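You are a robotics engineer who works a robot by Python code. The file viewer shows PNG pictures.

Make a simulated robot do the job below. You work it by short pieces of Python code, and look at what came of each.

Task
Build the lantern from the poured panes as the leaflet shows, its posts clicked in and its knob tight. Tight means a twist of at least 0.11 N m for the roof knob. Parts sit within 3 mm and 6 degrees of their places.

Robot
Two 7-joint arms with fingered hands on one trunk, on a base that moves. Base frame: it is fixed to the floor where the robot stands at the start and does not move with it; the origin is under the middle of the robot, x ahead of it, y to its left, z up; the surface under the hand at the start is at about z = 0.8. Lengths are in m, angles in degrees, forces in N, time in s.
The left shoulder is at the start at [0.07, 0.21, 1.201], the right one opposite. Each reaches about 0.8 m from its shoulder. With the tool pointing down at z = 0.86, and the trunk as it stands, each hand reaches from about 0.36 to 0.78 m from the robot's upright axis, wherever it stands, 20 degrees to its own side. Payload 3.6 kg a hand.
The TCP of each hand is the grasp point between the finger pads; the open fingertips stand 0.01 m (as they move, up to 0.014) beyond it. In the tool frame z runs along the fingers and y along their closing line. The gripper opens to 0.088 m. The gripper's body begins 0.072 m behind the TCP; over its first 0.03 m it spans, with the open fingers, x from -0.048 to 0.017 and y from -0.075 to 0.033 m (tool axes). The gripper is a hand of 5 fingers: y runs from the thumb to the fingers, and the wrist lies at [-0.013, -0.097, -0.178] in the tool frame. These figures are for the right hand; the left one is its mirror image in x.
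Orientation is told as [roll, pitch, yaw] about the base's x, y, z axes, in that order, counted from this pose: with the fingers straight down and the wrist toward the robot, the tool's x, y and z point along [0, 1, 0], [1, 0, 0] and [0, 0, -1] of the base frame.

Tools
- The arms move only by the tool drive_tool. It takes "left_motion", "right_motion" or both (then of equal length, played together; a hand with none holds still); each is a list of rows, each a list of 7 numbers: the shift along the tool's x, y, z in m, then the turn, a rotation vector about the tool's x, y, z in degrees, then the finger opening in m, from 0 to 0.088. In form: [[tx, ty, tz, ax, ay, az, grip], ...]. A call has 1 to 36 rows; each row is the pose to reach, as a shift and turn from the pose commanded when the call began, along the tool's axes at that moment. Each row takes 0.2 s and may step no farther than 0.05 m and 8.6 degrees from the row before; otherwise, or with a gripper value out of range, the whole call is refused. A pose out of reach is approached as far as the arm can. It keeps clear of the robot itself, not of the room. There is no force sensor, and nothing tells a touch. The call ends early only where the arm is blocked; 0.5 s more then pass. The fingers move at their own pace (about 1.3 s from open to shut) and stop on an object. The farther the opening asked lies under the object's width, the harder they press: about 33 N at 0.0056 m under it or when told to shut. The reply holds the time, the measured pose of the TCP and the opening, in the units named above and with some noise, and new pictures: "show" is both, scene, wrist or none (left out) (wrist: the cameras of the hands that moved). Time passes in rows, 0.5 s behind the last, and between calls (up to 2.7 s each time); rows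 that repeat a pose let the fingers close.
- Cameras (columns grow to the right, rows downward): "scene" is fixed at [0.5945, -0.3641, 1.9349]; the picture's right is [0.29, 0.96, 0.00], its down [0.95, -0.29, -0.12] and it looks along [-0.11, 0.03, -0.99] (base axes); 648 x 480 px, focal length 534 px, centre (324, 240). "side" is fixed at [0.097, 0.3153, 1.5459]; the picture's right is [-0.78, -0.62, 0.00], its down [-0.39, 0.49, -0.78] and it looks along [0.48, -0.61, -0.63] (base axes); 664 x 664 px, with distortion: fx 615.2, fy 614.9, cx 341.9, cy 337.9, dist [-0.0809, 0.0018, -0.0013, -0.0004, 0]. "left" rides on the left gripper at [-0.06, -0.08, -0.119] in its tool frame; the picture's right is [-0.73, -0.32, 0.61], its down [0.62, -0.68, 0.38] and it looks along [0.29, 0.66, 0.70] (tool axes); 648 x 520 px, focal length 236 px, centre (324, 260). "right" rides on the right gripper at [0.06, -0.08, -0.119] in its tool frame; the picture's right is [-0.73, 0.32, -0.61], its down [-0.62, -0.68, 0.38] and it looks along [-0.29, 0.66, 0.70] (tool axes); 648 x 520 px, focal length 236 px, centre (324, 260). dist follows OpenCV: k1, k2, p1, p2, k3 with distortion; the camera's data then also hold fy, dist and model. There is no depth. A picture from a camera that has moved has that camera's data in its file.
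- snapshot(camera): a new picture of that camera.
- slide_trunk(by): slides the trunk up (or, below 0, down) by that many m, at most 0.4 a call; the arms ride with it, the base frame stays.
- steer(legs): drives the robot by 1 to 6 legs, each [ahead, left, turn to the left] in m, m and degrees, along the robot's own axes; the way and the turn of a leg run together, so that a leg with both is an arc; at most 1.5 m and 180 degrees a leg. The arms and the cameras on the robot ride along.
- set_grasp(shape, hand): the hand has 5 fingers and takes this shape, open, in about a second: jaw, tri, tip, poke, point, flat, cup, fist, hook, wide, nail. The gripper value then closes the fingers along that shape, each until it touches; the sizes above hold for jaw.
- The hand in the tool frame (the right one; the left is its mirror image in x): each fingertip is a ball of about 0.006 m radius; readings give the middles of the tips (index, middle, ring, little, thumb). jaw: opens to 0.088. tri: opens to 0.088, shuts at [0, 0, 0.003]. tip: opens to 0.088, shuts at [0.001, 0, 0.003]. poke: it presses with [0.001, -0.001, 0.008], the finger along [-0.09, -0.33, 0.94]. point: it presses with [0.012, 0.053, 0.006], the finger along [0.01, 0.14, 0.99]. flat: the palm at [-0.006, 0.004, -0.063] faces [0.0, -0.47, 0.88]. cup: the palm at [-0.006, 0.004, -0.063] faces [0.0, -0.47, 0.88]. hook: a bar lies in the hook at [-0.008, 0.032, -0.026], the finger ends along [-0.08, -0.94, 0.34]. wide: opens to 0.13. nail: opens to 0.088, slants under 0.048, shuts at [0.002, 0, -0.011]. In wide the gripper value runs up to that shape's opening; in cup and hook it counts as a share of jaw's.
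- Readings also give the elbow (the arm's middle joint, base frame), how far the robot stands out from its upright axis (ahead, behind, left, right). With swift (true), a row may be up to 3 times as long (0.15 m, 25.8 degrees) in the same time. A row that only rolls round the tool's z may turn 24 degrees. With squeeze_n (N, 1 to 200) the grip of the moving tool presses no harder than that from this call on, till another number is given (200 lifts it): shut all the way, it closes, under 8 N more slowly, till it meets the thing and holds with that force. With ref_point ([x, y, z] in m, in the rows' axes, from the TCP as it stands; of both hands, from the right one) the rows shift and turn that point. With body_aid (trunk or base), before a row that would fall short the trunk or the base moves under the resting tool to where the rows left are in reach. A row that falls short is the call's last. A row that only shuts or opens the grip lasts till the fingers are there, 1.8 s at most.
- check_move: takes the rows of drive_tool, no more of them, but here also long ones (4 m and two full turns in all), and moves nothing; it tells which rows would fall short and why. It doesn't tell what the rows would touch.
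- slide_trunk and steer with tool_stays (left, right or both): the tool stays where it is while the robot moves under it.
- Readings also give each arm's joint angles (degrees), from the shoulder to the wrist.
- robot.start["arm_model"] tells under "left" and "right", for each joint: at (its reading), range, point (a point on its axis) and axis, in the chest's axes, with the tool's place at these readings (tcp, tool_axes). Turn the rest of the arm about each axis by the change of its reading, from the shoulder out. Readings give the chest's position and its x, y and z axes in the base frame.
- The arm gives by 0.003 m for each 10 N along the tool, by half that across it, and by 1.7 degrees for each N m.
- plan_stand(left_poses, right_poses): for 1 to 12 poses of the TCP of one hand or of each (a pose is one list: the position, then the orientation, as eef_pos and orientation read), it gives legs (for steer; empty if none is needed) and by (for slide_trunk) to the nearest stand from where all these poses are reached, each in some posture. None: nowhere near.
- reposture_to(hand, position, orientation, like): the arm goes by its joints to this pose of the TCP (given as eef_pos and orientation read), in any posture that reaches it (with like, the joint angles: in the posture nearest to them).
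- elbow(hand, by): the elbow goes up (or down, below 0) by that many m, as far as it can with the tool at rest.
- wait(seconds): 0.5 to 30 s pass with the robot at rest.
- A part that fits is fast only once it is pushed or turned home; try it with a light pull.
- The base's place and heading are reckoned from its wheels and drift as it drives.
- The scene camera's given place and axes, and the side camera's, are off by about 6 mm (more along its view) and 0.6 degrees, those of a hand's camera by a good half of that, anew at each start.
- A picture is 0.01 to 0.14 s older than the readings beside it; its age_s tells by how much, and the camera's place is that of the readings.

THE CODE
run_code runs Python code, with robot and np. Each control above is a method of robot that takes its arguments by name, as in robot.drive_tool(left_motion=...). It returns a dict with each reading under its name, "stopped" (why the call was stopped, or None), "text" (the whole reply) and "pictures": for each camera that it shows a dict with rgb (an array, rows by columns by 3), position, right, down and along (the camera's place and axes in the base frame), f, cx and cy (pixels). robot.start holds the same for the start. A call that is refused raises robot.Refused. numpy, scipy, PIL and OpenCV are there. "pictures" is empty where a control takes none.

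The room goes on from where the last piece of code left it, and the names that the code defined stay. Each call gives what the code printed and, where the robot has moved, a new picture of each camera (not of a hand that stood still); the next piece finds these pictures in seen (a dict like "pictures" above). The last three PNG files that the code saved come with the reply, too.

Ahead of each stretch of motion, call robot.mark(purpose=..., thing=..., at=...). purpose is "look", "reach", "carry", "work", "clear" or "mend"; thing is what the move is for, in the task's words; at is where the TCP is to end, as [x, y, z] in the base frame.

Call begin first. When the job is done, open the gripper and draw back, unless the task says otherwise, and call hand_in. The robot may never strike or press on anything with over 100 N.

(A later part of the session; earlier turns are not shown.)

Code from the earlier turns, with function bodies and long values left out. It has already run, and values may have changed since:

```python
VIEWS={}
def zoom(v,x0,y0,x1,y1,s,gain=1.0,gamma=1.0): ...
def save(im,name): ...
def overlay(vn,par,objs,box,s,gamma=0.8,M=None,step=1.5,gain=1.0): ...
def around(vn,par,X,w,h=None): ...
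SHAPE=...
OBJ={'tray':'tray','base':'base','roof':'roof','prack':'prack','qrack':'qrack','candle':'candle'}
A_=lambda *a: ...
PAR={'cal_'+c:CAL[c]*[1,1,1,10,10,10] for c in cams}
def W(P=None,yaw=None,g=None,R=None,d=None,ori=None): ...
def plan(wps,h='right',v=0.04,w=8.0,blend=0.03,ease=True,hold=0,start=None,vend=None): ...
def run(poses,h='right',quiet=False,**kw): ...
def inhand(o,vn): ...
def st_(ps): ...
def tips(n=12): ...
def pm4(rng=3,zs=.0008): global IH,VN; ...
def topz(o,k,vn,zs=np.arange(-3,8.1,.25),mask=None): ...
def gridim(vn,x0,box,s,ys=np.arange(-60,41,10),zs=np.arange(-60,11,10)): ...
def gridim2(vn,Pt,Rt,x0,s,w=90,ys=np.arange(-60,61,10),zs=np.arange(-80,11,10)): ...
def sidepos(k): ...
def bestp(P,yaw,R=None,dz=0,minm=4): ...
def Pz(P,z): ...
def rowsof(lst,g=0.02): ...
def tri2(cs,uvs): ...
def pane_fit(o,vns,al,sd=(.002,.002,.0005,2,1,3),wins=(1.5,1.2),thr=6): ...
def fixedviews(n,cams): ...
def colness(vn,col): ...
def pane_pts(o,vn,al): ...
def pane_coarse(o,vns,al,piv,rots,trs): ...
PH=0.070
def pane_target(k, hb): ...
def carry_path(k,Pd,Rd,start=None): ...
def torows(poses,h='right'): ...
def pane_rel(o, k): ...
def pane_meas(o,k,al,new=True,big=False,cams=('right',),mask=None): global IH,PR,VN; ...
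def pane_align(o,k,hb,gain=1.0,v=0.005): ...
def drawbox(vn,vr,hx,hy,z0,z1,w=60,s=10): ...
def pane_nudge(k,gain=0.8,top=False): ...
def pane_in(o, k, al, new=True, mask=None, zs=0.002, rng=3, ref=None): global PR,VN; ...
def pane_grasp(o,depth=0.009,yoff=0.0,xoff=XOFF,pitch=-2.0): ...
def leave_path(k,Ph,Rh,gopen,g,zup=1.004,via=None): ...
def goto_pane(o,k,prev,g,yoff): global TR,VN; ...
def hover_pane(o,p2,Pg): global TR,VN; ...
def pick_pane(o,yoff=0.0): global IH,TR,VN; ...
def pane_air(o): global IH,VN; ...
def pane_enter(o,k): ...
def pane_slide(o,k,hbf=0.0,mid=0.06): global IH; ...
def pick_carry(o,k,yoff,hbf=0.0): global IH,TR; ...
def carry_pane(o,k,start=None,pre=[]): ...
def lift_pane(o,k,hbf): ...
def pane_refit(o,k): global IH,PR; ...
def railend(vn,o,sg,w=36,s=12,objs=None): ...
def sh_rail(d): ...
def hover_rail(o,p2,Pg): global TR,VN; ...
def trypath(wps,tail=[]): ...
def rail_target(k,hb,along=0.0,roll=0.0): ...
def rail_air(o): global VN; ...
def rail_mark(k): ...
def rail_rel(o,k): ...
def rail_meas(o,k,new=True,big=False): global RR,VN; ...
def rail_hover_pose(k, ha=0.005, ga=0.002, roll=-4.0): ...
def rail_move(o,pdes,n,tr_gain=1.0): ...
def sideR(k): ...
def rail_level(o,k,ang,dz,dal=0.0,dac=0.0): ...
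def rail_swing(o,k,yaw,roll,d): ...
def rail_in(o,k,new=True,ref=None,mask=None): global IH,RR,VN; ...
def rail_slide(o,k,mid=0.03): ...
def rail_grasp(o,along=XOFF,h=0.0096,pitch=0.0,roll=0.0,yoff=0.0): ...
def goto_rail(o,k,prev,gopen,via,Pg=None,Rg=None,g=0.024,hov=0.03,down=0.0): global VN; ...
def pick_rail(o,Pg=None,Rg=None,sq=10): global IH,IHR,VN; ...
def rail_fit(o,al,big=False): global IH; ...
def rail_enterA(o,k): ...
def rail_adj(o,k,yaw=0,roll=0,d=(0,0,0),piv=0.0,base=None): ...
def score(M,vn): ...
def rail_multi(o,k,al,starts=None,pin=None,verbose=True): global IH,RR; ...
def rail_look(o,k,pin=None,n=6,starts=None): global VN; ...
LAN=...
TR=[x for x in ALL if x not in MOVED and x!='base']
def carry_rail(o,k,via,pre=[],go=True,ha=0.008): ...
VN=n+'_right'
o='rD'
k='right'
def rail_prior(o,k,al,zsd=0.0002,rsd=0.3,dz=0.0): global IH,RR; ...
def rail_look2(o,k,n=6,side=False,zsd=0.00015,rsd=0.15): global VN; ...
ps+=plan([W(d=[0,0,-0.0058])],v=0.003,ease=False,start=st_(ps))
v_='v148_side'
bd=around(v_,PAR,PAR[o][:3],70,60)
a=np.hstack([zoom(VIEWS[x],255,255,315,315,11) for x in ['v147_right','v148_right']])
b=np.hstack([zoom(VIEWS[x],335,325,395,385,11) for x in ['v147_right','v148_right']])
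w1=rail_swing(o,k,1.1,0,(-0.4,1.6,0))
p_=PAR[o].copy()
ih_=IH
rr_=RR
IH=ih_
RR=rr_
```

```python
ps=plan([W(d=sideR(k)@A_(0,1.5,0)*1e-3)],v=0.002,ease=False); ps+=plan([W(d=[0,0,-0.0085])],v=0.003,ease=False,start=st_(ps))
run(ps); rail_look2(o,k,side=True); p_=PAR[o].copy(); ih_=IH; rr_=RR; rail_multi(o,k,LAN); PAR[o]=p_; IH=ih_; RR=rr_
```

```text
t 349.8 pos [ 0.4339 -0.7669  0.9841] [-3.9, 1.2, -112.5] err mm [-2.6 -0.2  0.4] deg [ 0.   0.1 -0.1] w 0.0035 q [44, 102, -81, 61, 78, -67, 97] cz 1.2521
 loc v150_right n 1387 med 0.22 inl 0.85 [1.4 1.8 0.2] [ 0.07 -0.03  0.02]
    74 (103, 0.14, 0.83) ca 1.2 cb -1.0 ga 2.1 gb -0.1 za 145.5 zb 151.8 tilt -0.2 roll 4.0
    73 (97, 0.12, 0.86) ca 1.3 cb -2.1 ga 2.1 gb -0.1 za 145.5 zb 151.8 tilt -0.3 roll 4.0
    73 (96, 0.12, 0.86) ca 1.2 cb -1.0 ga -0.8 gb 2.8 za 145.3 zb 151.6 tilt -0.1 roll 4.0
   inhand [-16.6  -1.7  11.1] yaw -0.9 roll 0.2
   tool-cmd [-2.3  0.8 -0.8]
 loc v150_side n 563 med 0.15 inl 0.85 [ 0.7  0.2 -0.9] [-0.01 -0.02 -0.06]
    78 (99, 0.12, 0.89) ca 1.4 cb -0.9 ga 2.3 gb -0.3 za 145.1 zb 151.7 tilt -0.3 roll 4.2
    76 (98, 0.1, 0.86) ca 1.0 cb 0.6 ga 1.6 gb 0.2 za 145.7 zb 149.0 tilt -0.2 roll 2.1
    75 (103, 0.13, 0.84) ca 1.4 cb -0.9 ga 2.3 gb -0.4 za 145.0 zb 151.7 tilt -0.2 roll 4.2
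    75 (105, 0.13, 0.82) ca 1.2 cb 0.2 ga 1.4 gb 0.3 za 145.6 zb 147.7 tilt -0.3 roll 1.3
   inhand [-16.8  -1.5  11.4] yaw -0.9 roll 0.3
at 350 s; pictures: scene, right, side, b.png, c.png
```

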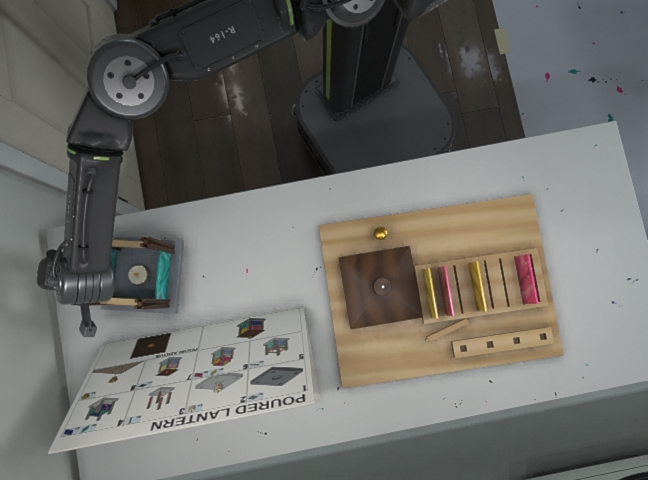

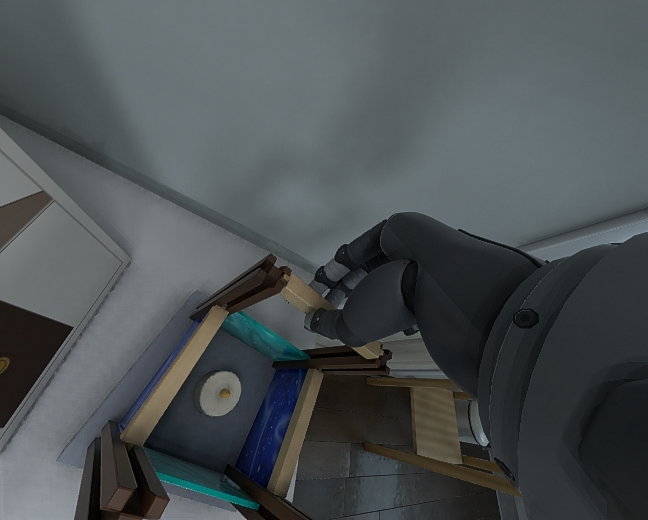

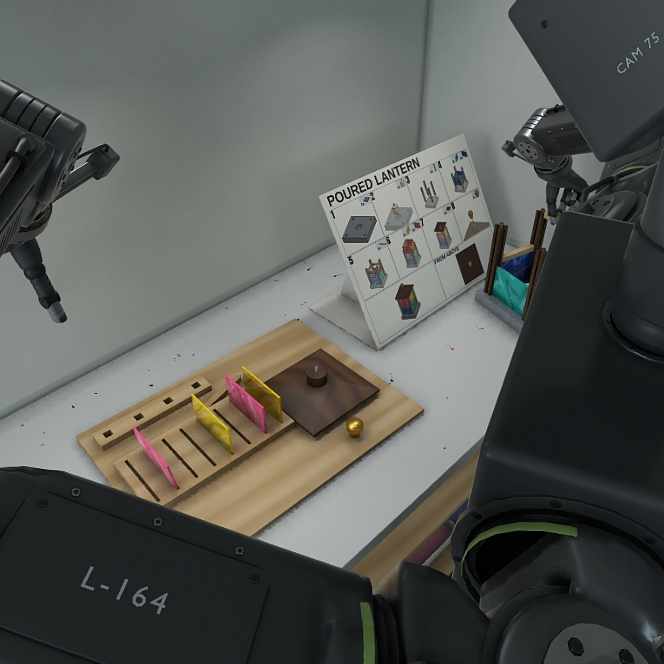

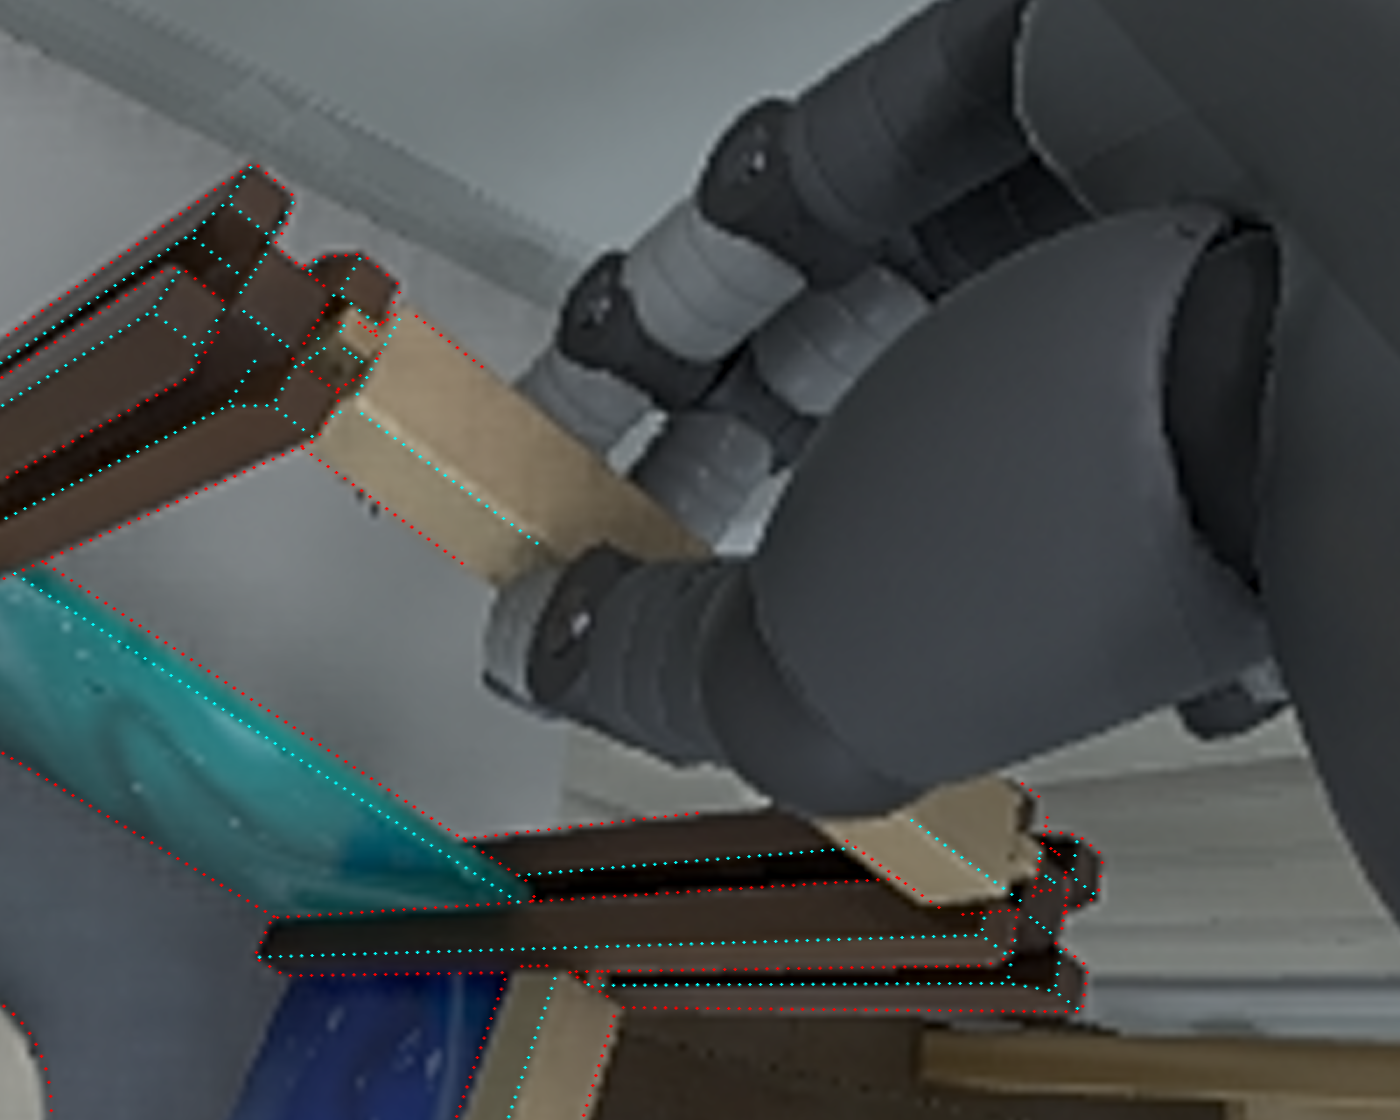

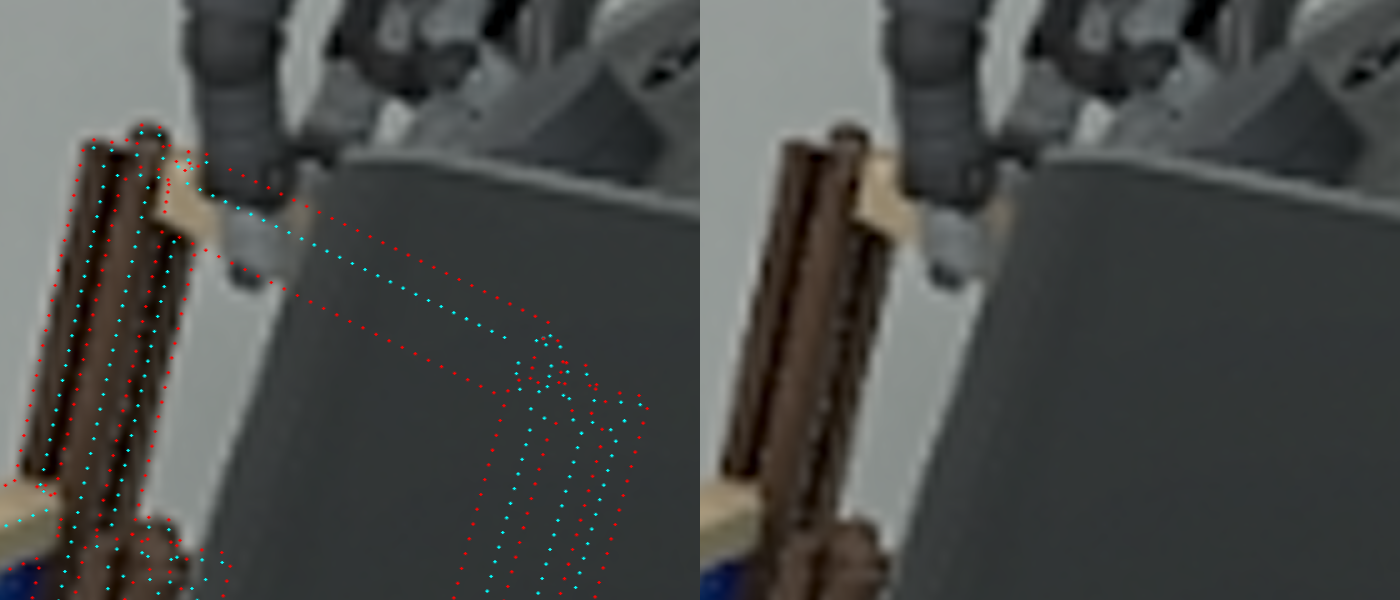

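```python
PAR[o]=rail_target(k,0.1478,0.0003,-3.0); IH=inhand(o,VN); print(np.round(IH[1]*1000,1))
w1=rail_adj(o,k,roll=2.8,d=(-0.2,-0.9,-10))
ps=plan([w1],v=0.005,w=1.5,ease=False); ps+=plan([W(d=[0,0,-0.022])],v=0.008,start=st_(ps),ease=False)
run(ps); rail_in(o,k)
```

```text
[-15.1  -1.8  11.9]
t 351.2 pos [ 0.4344 -0.7663  0.9519] [-1.0, 1.4, -112.6] err mm [-0.9 -0.3 -0.6] deg [ 0.1 -0.  -0.2] w 0.0035 q [42, 101, -86, 62, 79, -59, 102] cz 1.2521
 loc v151_right n 1338 med 0.19 inl 0.84 [ 1.5  1.7 -0. ] [ 0.11 -0.12 -0.02]
  in ca -0.0 cb -0.3 ga 0.9 gb 0.8 za 117.4 zb 114.0 tilt 3.5 roll -2.2 | by hand 115.8 {'v151_right': (91, 0.14, 0.99)} tool-cmd [-1.6  0.7 -0.8]
at 351 s; pictures: scene, right, side, b.png
```

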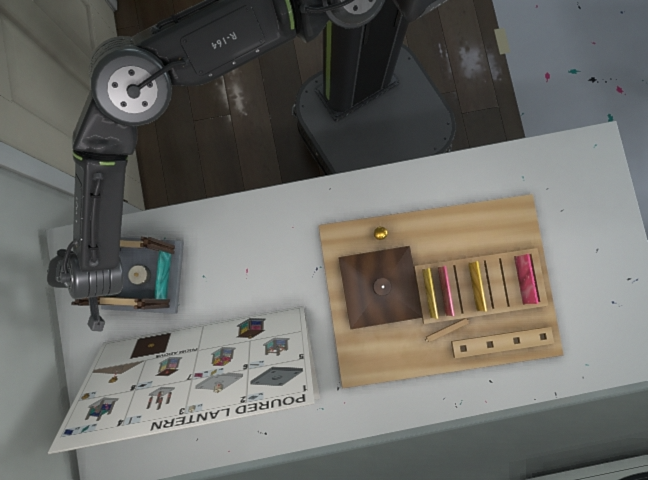

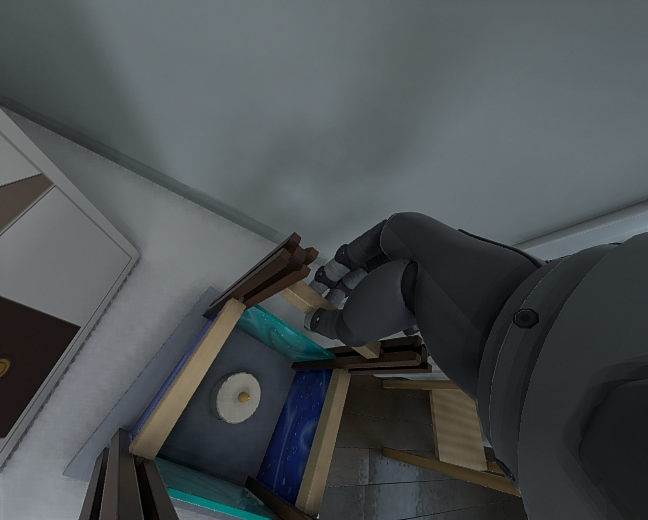

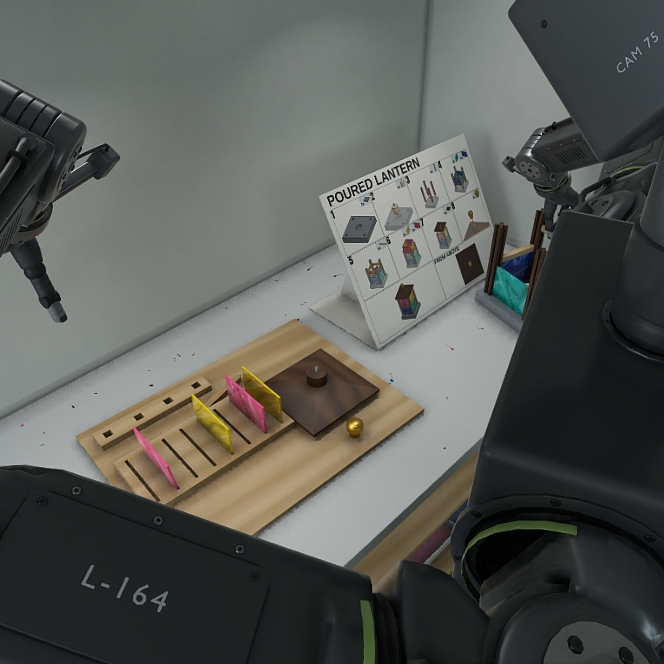

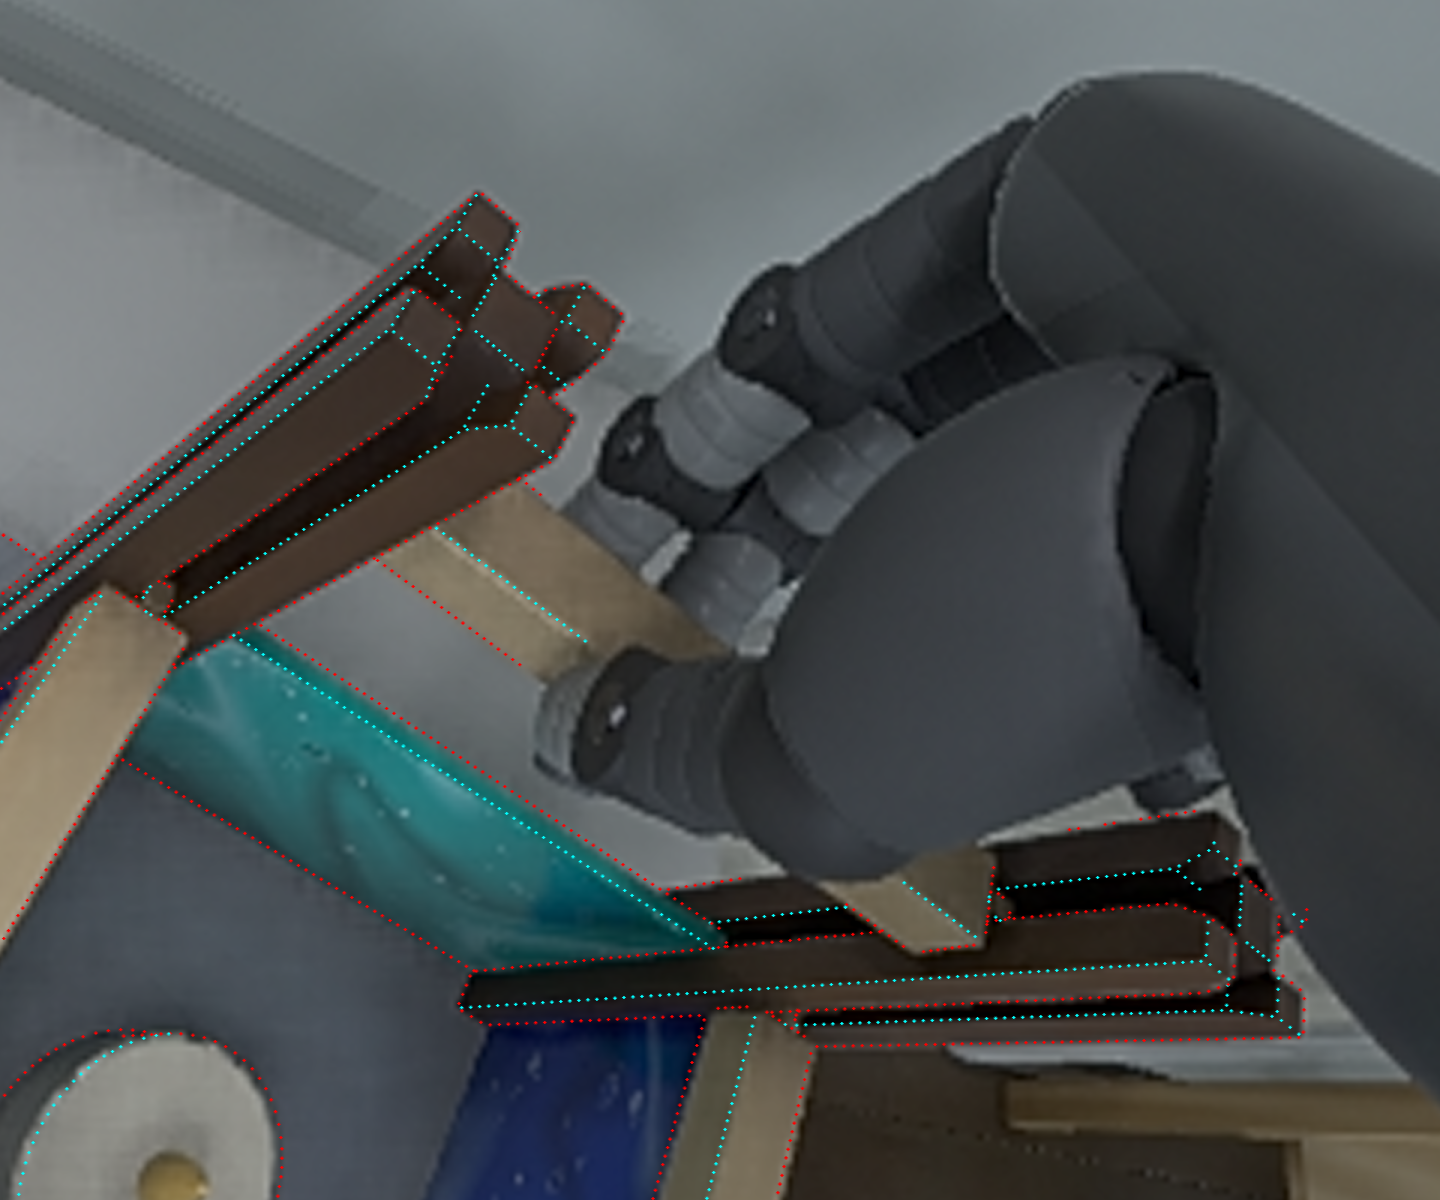

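```python
hb2=0.1163; IH=inhand(o,VN)
ps=plan([W(d=[0,0,-(hb2-PH-0.004)])],v=0.012,blend=0); ps+=plan([W(d=[0,0,-0.0045])],v=0.0023,ease=False,start=st_(ps))
run(ps); rail_in(o,k)
```

```text
t 353.2 pos [ 0.4353 -0.7661  0.9048] [-0.9, 1.4, -112.6] err mm [-0.  -0.1 -0.9] deg [ 0.  -0.1 -0.2] w 0.0036 q [40, 95, -90, 56, 82, -53, 104] cz 1.2521
 loc v152_right n 1160 med 0.14 inl 0.88 [ 0.5  1.8 -0.6] [ 0.09 -0.19  0.03]
  in ca -0.0 cb -0.0 ga 0.8 gb 0.8 za 69.9 zb 69.7 tilt 0.6 roll -0.1 | by hand 69.1 {'v152_right': (80, 0.13, 0.88)} tool-cmd [-1.4  0.4 -0.7]
at 353 s; pictures: scene, right, side, b.png
```

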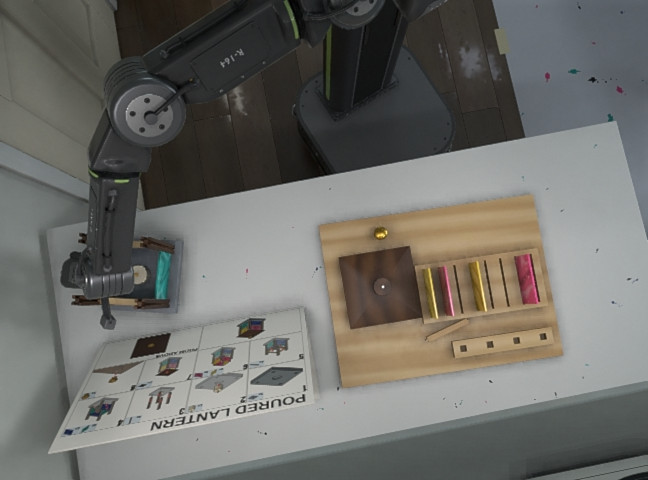

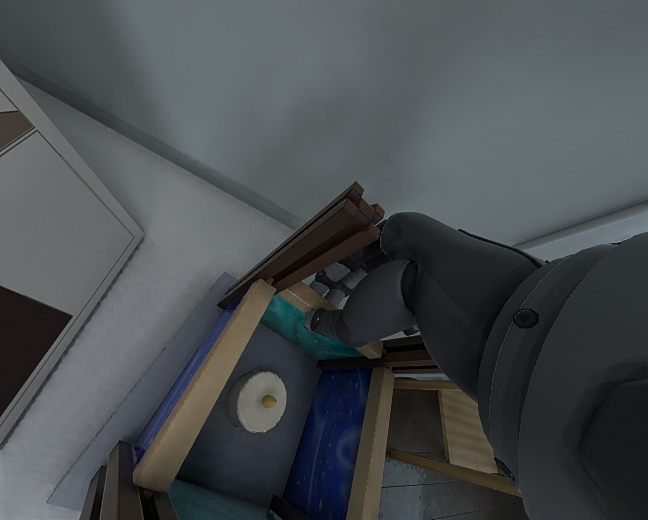

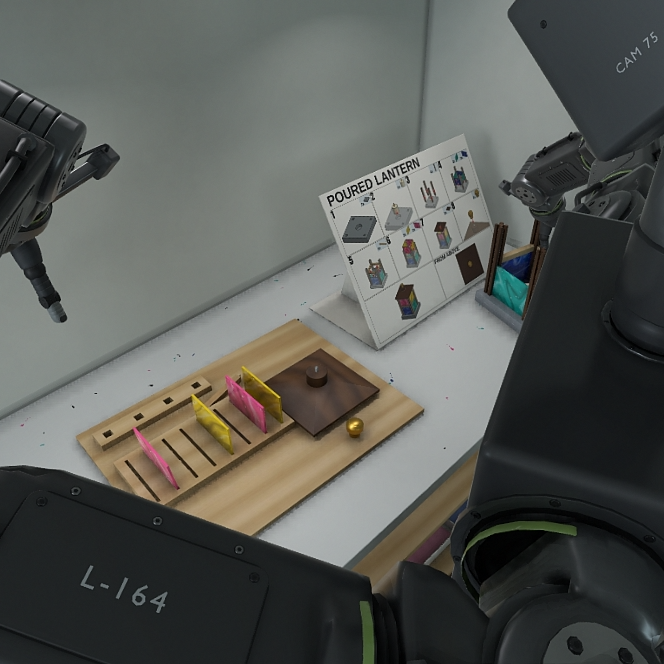

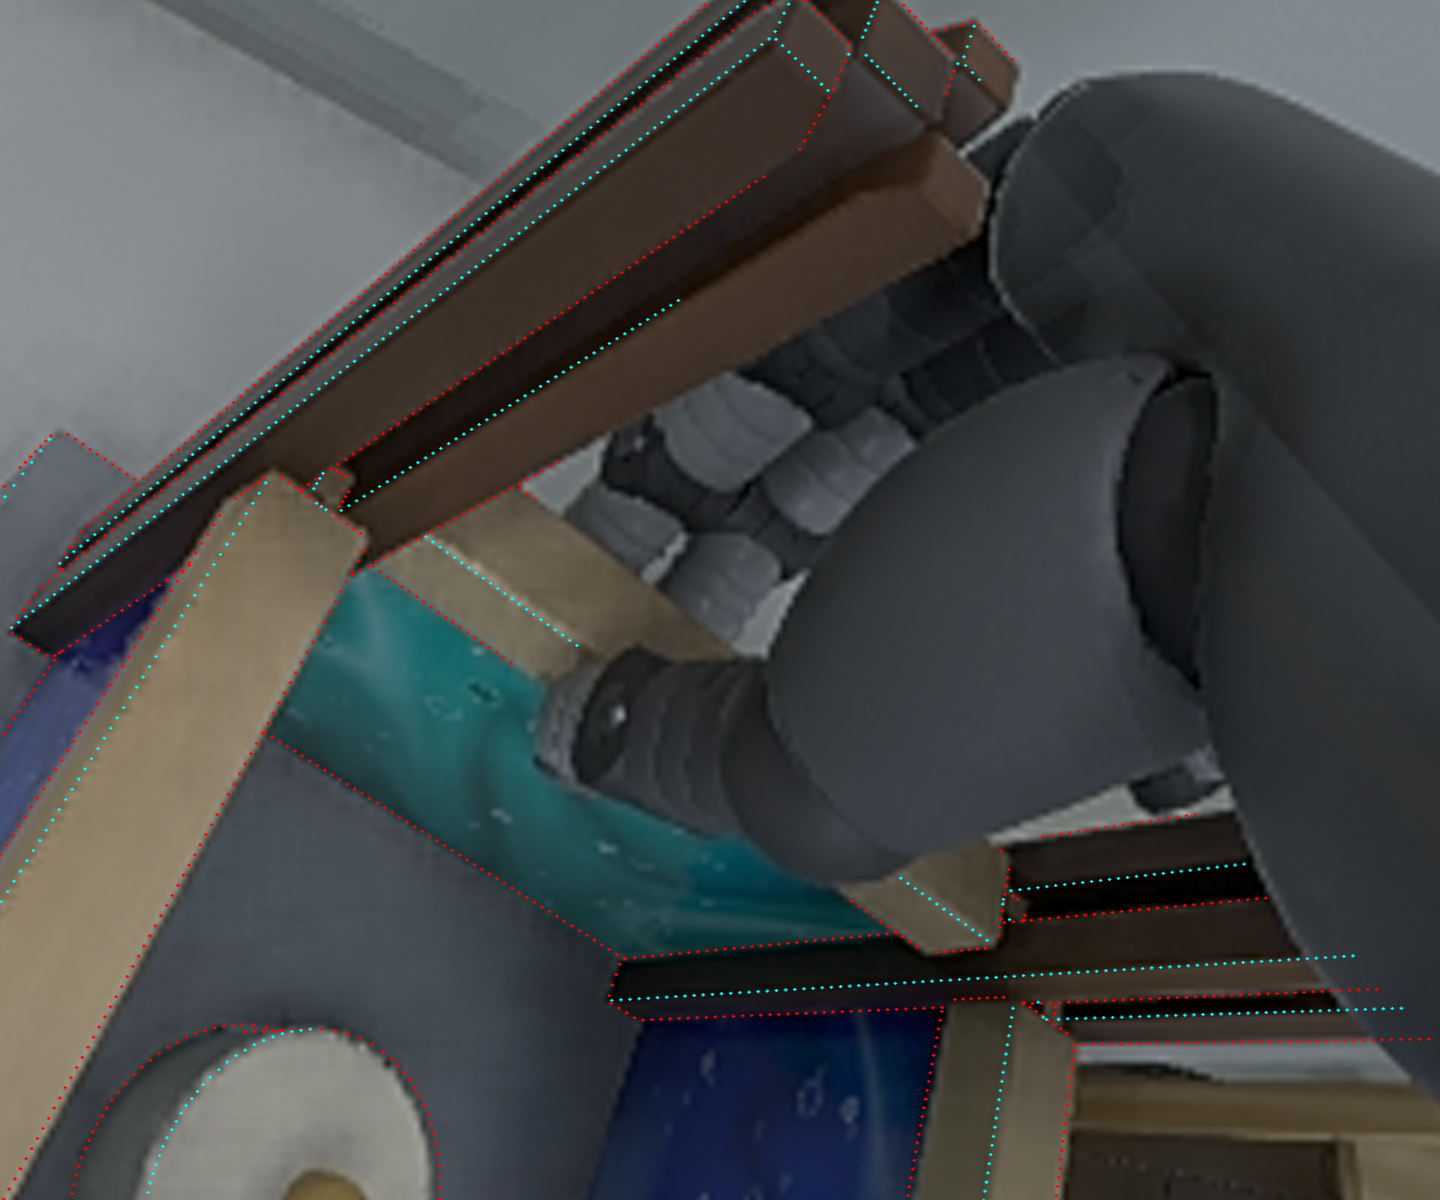

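```python
PAR['rD']=rail_target('right',PH)
if 'rD' not in LAN: LAN+=['rD']
for x in ['prack','qrack','p1','p2','p4','p7','rC','roof','tray']: print(x,np.round(PAR[x],4))
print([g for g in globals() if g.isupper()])
try: print({kk:(np.round(np.min(MODELS[kk]['V'],0),4),np.round(np.max(MODELS[kk]['V'],0),4)) for kk in ['prack','qrack']})
except Exception as e: print('no',e)
save(zoom(VIEWS['v143_right'],270,180,510,400,5,gamma=0.6),'a.png')
save(zoom(VIEWS['v146_side'],490,90,620,220,9,gamma=0.6),'b.png')
```

```text
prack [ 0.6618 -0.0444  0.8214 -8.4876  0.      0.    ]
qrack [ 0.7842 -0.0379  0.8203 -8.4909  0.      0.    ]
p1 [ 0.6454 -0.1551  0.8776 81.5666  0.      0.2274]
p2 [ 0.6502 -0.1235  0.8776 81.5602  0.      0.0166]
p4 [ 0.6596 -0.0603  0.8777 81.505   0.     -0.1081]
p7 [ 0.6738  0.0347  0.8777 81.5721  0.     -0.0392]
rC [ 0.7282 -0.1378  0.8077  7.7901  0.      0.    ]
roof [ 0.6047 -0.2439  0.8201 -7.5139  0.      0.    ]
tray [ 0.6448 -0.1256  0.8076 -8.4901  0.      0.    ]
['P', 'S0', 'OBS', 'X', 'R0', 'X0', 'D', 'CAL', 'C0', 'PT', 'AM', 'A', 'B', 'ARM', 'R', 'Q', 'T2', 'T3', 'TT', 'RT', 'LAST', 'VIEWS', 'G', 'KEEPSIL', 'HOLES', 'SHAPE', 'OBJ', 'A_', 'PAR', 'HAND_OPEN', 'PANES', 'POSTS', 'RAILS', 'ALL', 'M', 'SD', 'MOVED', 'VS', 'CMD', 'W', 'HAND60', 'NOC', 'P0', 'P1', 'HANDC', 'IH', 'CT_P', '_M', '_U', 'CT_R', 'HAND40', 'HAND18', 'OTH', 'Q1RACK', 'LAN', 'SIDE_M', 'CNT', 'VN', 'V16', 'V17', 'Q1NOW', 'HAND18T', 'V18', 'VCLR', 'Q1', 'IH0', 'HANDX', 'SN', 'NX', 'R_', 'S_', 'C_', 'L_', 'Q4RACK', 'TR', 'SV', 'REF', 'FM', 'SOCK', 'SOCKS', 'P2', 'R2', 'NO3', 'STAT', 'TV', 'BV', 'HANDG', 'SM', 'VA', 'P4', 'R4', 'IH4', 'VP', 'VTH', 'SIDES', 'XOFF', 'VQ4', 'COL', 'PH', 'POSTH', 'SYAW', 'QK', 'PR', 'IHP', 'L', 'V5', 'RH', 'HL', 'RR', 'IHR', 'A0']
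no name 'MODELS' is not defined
at 353 s; pictures: a.png, b.png
```

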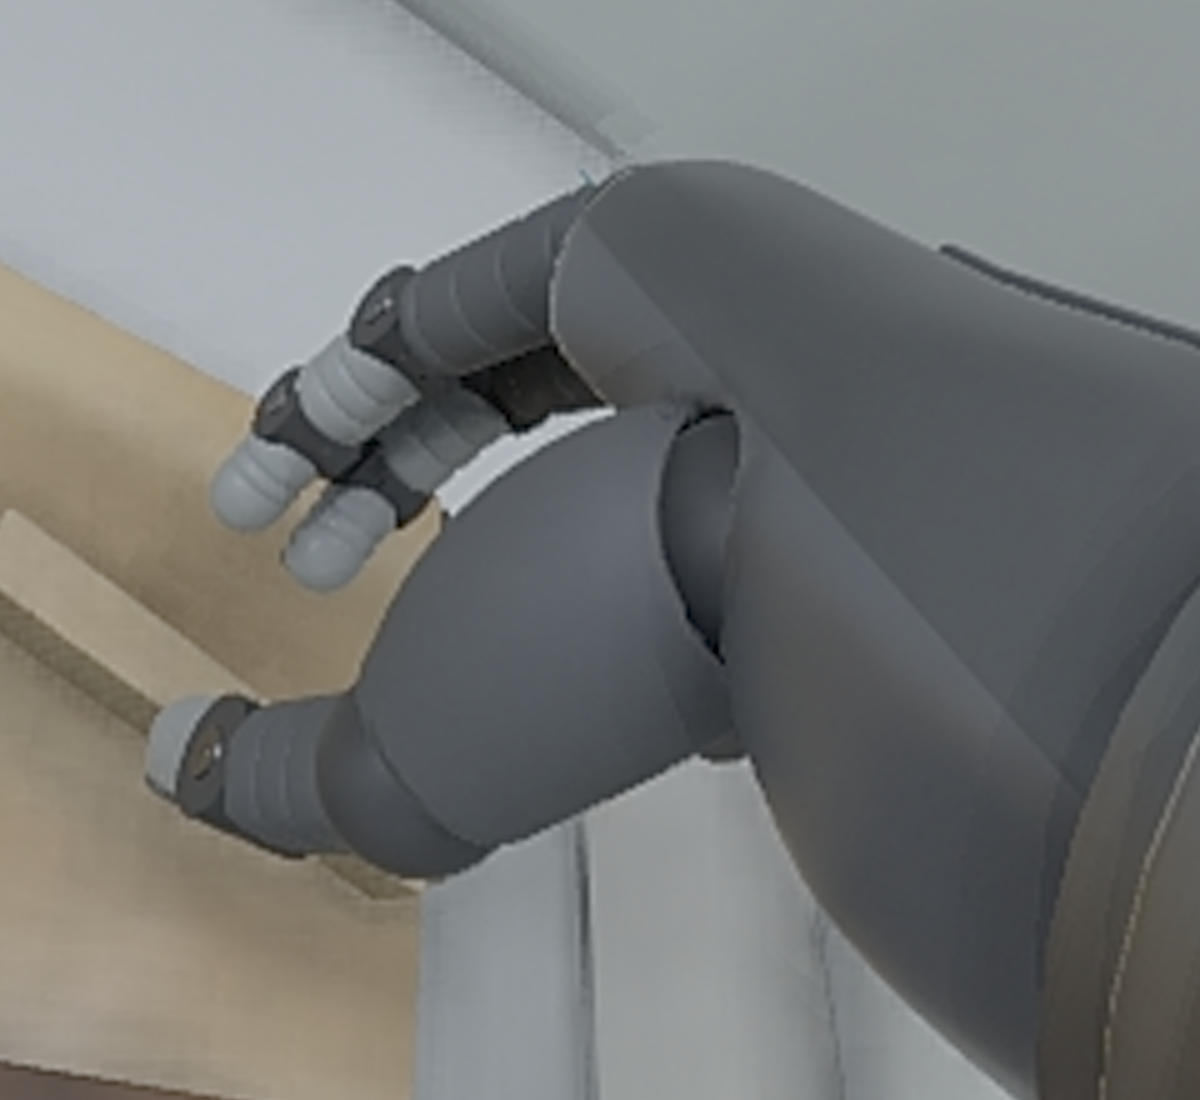

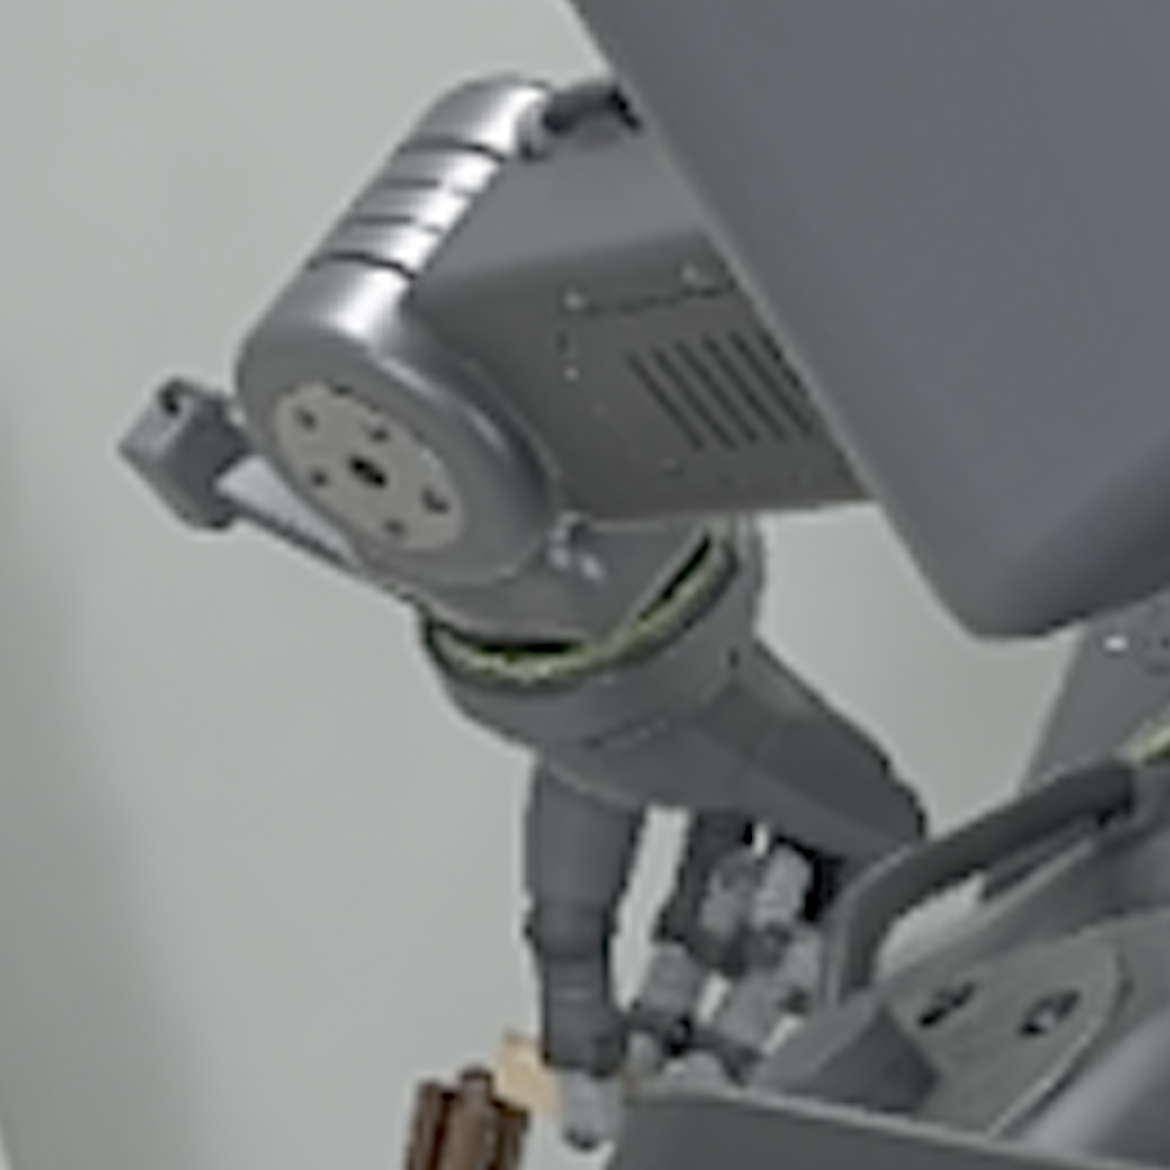

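```python
cp=A_(0.06,-0.08,-0.119); cr=A_(-0.73,0.32,-0.61); cd=A_(-0.62,-0.68,0.38); ca_=A_(-0.29,0.66,0.70)
def bp(u,v,x0):
    u=270+u/5; v=180+v/5; d=ca_+cr*(u-324)/236+cd*(v-260)/236; t=(x0-cp[0])/d[0]; return cp+t*d,t
for nm,u,v,r in [('tip',195,745,52),('ip',245,775,70),('mcp',410,780,97),('thenar',560,625,185),('base',720,560,150)]:
    for x0 in (-0.001,0.003,-0.005):
        X,t=bp(u,v,x0); print(nm,x0,np.round(X*1000,1),'r',round(r/5/236*t*1000,1))
print(SHAPE)
print(OBJ['prack'] if not callable(OBJ['prack']) else 'callable')
```

```text
tip -0.001 [ -1.  -16.7   3. ] r 6.3
tip 0.003 [  3.  -20.9  -5. ] r 5.9
tip -0.005 [ -5.  -12.6  11. ] r 6.7
ip -0.001 [ -1.  -23.5 -11.2] r 7.7
ip 0.003 [  3.  -27.2 -18.2] r 7.2
ip -0.005 [ -5.  -19.7  -4.1] r 8.2
mcp -0.001 [ -1.  -29.3 -39.6] r 8.7
mcp 0.003 [  3.  -32.6 -44.8] r 8.1
mcp -0.005 [ -5.  -26.  -34.4] r 9.3
thenar -0.001 [ -1.  -16.8 -54.4] r 16.3
thenar 0.003 [  3.  -20.9 -58.6] r 15.2
thenar -0.005 [ -5.  -12.6 -50.1] r 17.3
base -0.001 [ -1.  -15.5 -70.5] r 11.9
base 0.003 [  3.  -19.7 -73.7] r 11.1
base -0.005 [ -5.  -11.3 -67.3] r 12.7
{'tray': <function <lambda> at 0x7fb05c622700>, 'base': <function sh_base at 0x7fb05c990680>, 'roof': <function sh_roof at 0x7fb05c6225c0>, 'pane': <function <lambda> at 0x7fb05c6227a0>, 'prack': <function <lambda> at 0x7fb05c622840>, 'qrack': <function <lambda> at 0x7fb05c6228e0>, 'post': <function sh_post at 0x7fb05c9474c0>, 'rail': <function sh_rail at 0x7fb05c616480>, 'candle': <function <lambda> at 0x7fb05c622a20>}
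prack
at 353 s; pictures: none, as the robot has not moved
```

```python
Pg,Rg=rail_grasp('rC',along=-0.033,yoff=0.001); print(Pg)
via=[((0.465,-0.61,1.035),-78),((0.515,-0.45,1.015),-38),((0.615,-0.30,0.965),-10),((0.725,-0.195,0.895),6)]
p2,Pg=goto_rail('rC','right','rail',0.024,via,Pg=Pg,Rg=Rg,g=0.022,hov=0.03)
rail_in('rD','right',new=False,ref=PH)
```

```text
[ 0.7337 -0.1704  0.8173]
5 22 every row is in reach
leaflet 0.093
t 355.7 pos [ 0.4372 -0.7638  1.0043] [-1.0, 1.4, -112.6] err mm [1.9 2.2 0.3] deg [ 0.1 -0.  -0.2] w 0.023 q [43, 106, -79, 66, 78, -66, 99] cz 1.2512
 loc v153_right n 1176 med 0.16 inl 0.85 [1.2 2.3 0.7] [ 0.04 -0.11  0.04]
  in ca 0.1 cb 0.0 ga 0.8 gb 0.8 za 67.8 zb 69.1 tilt -1.0 roll 0.8 | by hand 70.0 {'v153_right': (134, 0.07, 0.99)} tool-cmd [ 1.9  1.3 -0.2]
at 356 s; pictures: scene, right, side, b.png
```

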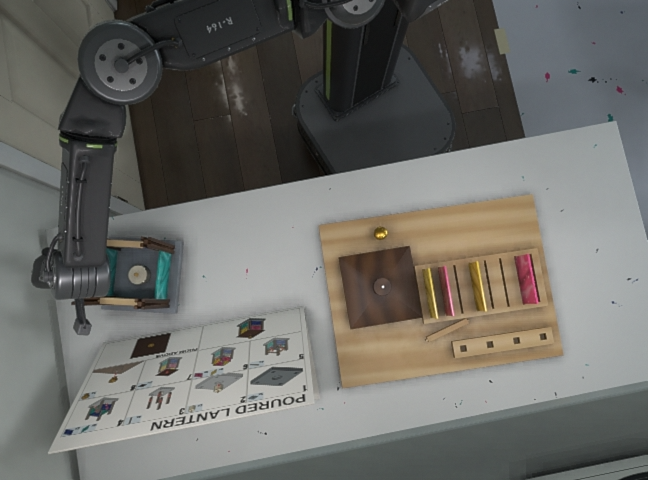

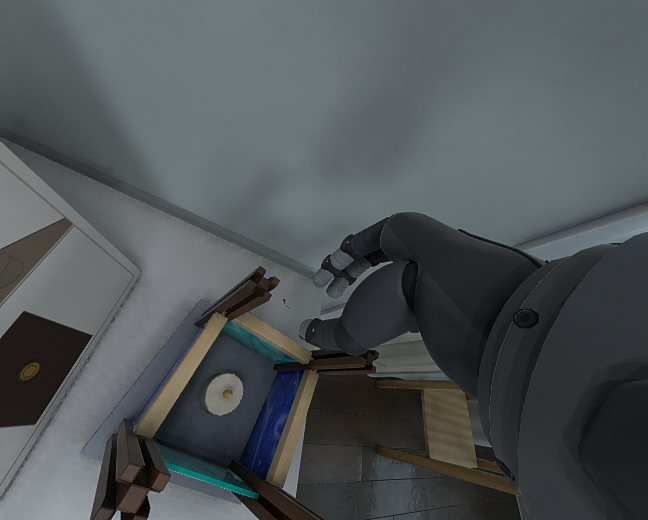

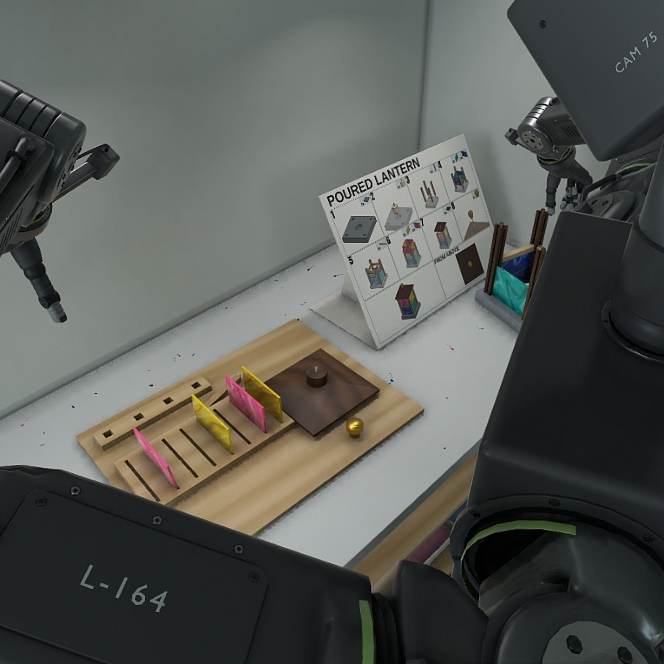

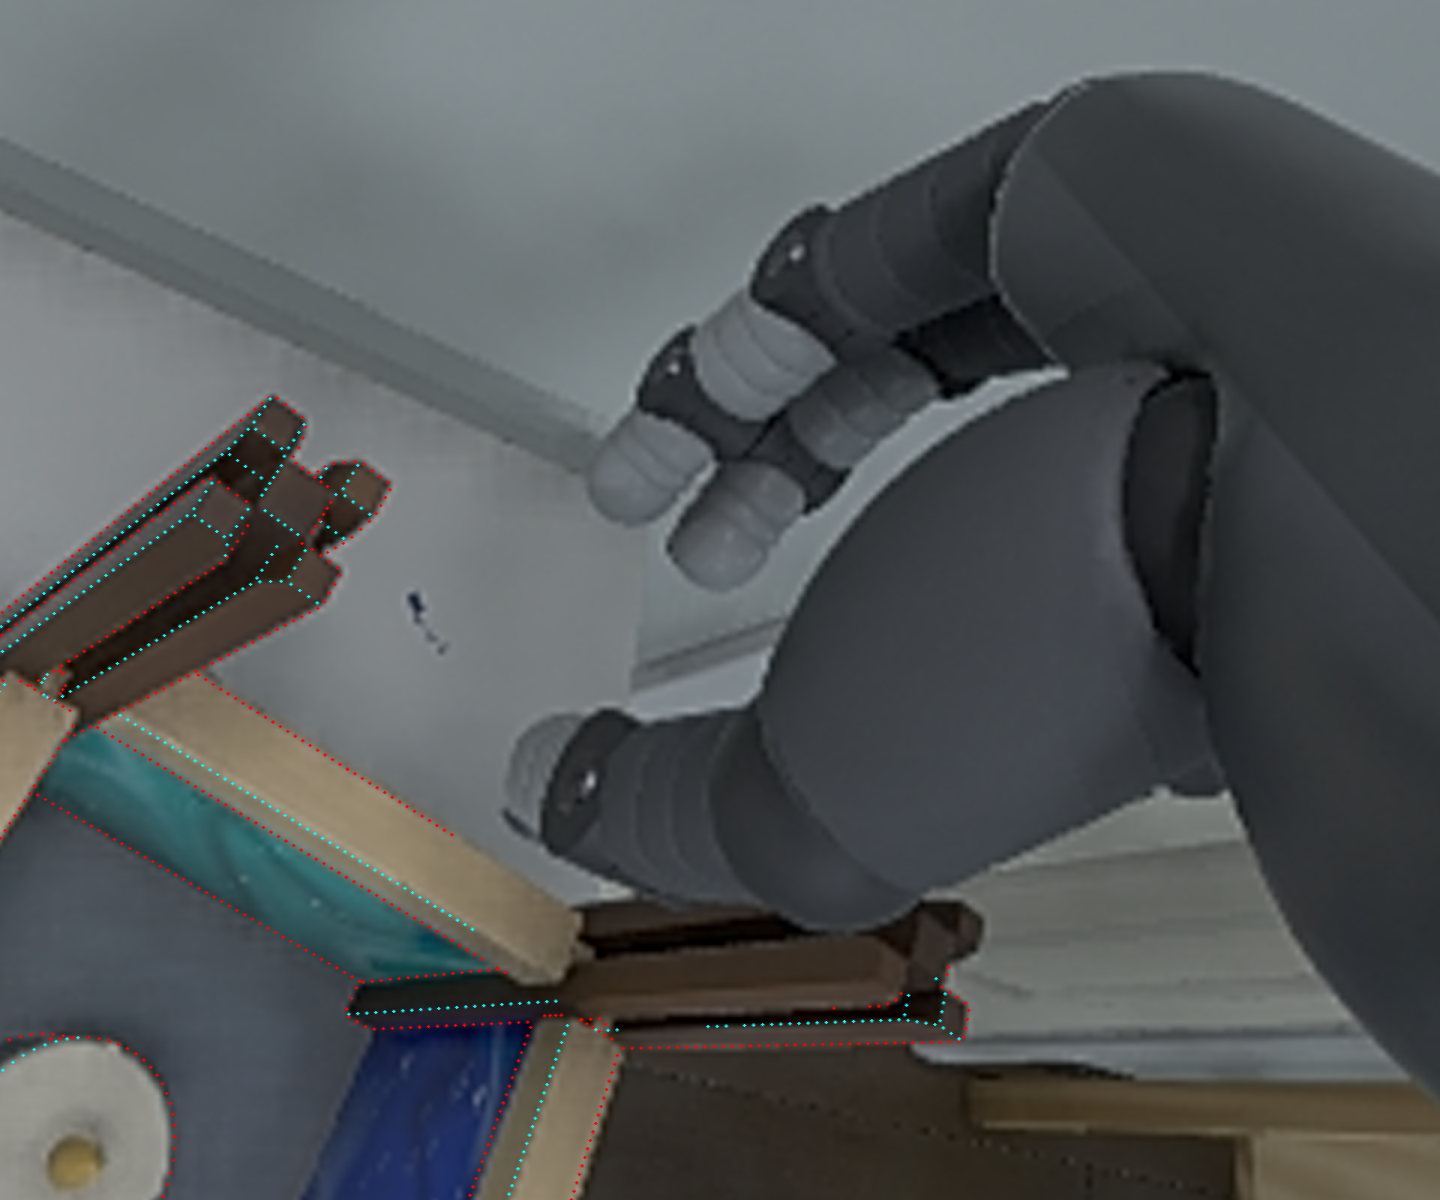

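```python
PAR['rD']=rail_target('right',PH)
hover_rail('rC',p2,Pg)
save(overlay(VN,PAR,TR,(60,160,440,520),3.5),'a.png')
```

```text
t 360.6 pos [ 0.7348 -0.1686  0.8489] [0.1, 0.0, 7.9] err mm [1.1 1.8 1.6] deg [0.1 0.  0.1] w 0.0213 q [48, 48, -66, 81, 36, -49, 51] cz 1.2507
 loc v154_right n 1142 med 0.11 inl 0.91 [-0.8  0.4 -0.1] [-0.02  0.09 -0.05]
  rC [ 0.7283 -0.1382  0.8077  8.1007  0.      0.    ] shift [ 0.1 -0.4  0.3] {'v154_right': (212, 0.11, 0.95)} tool-cmd [0.4 2.1 1.9]
at 361 s; pictures: scene, right, side, a.png
```

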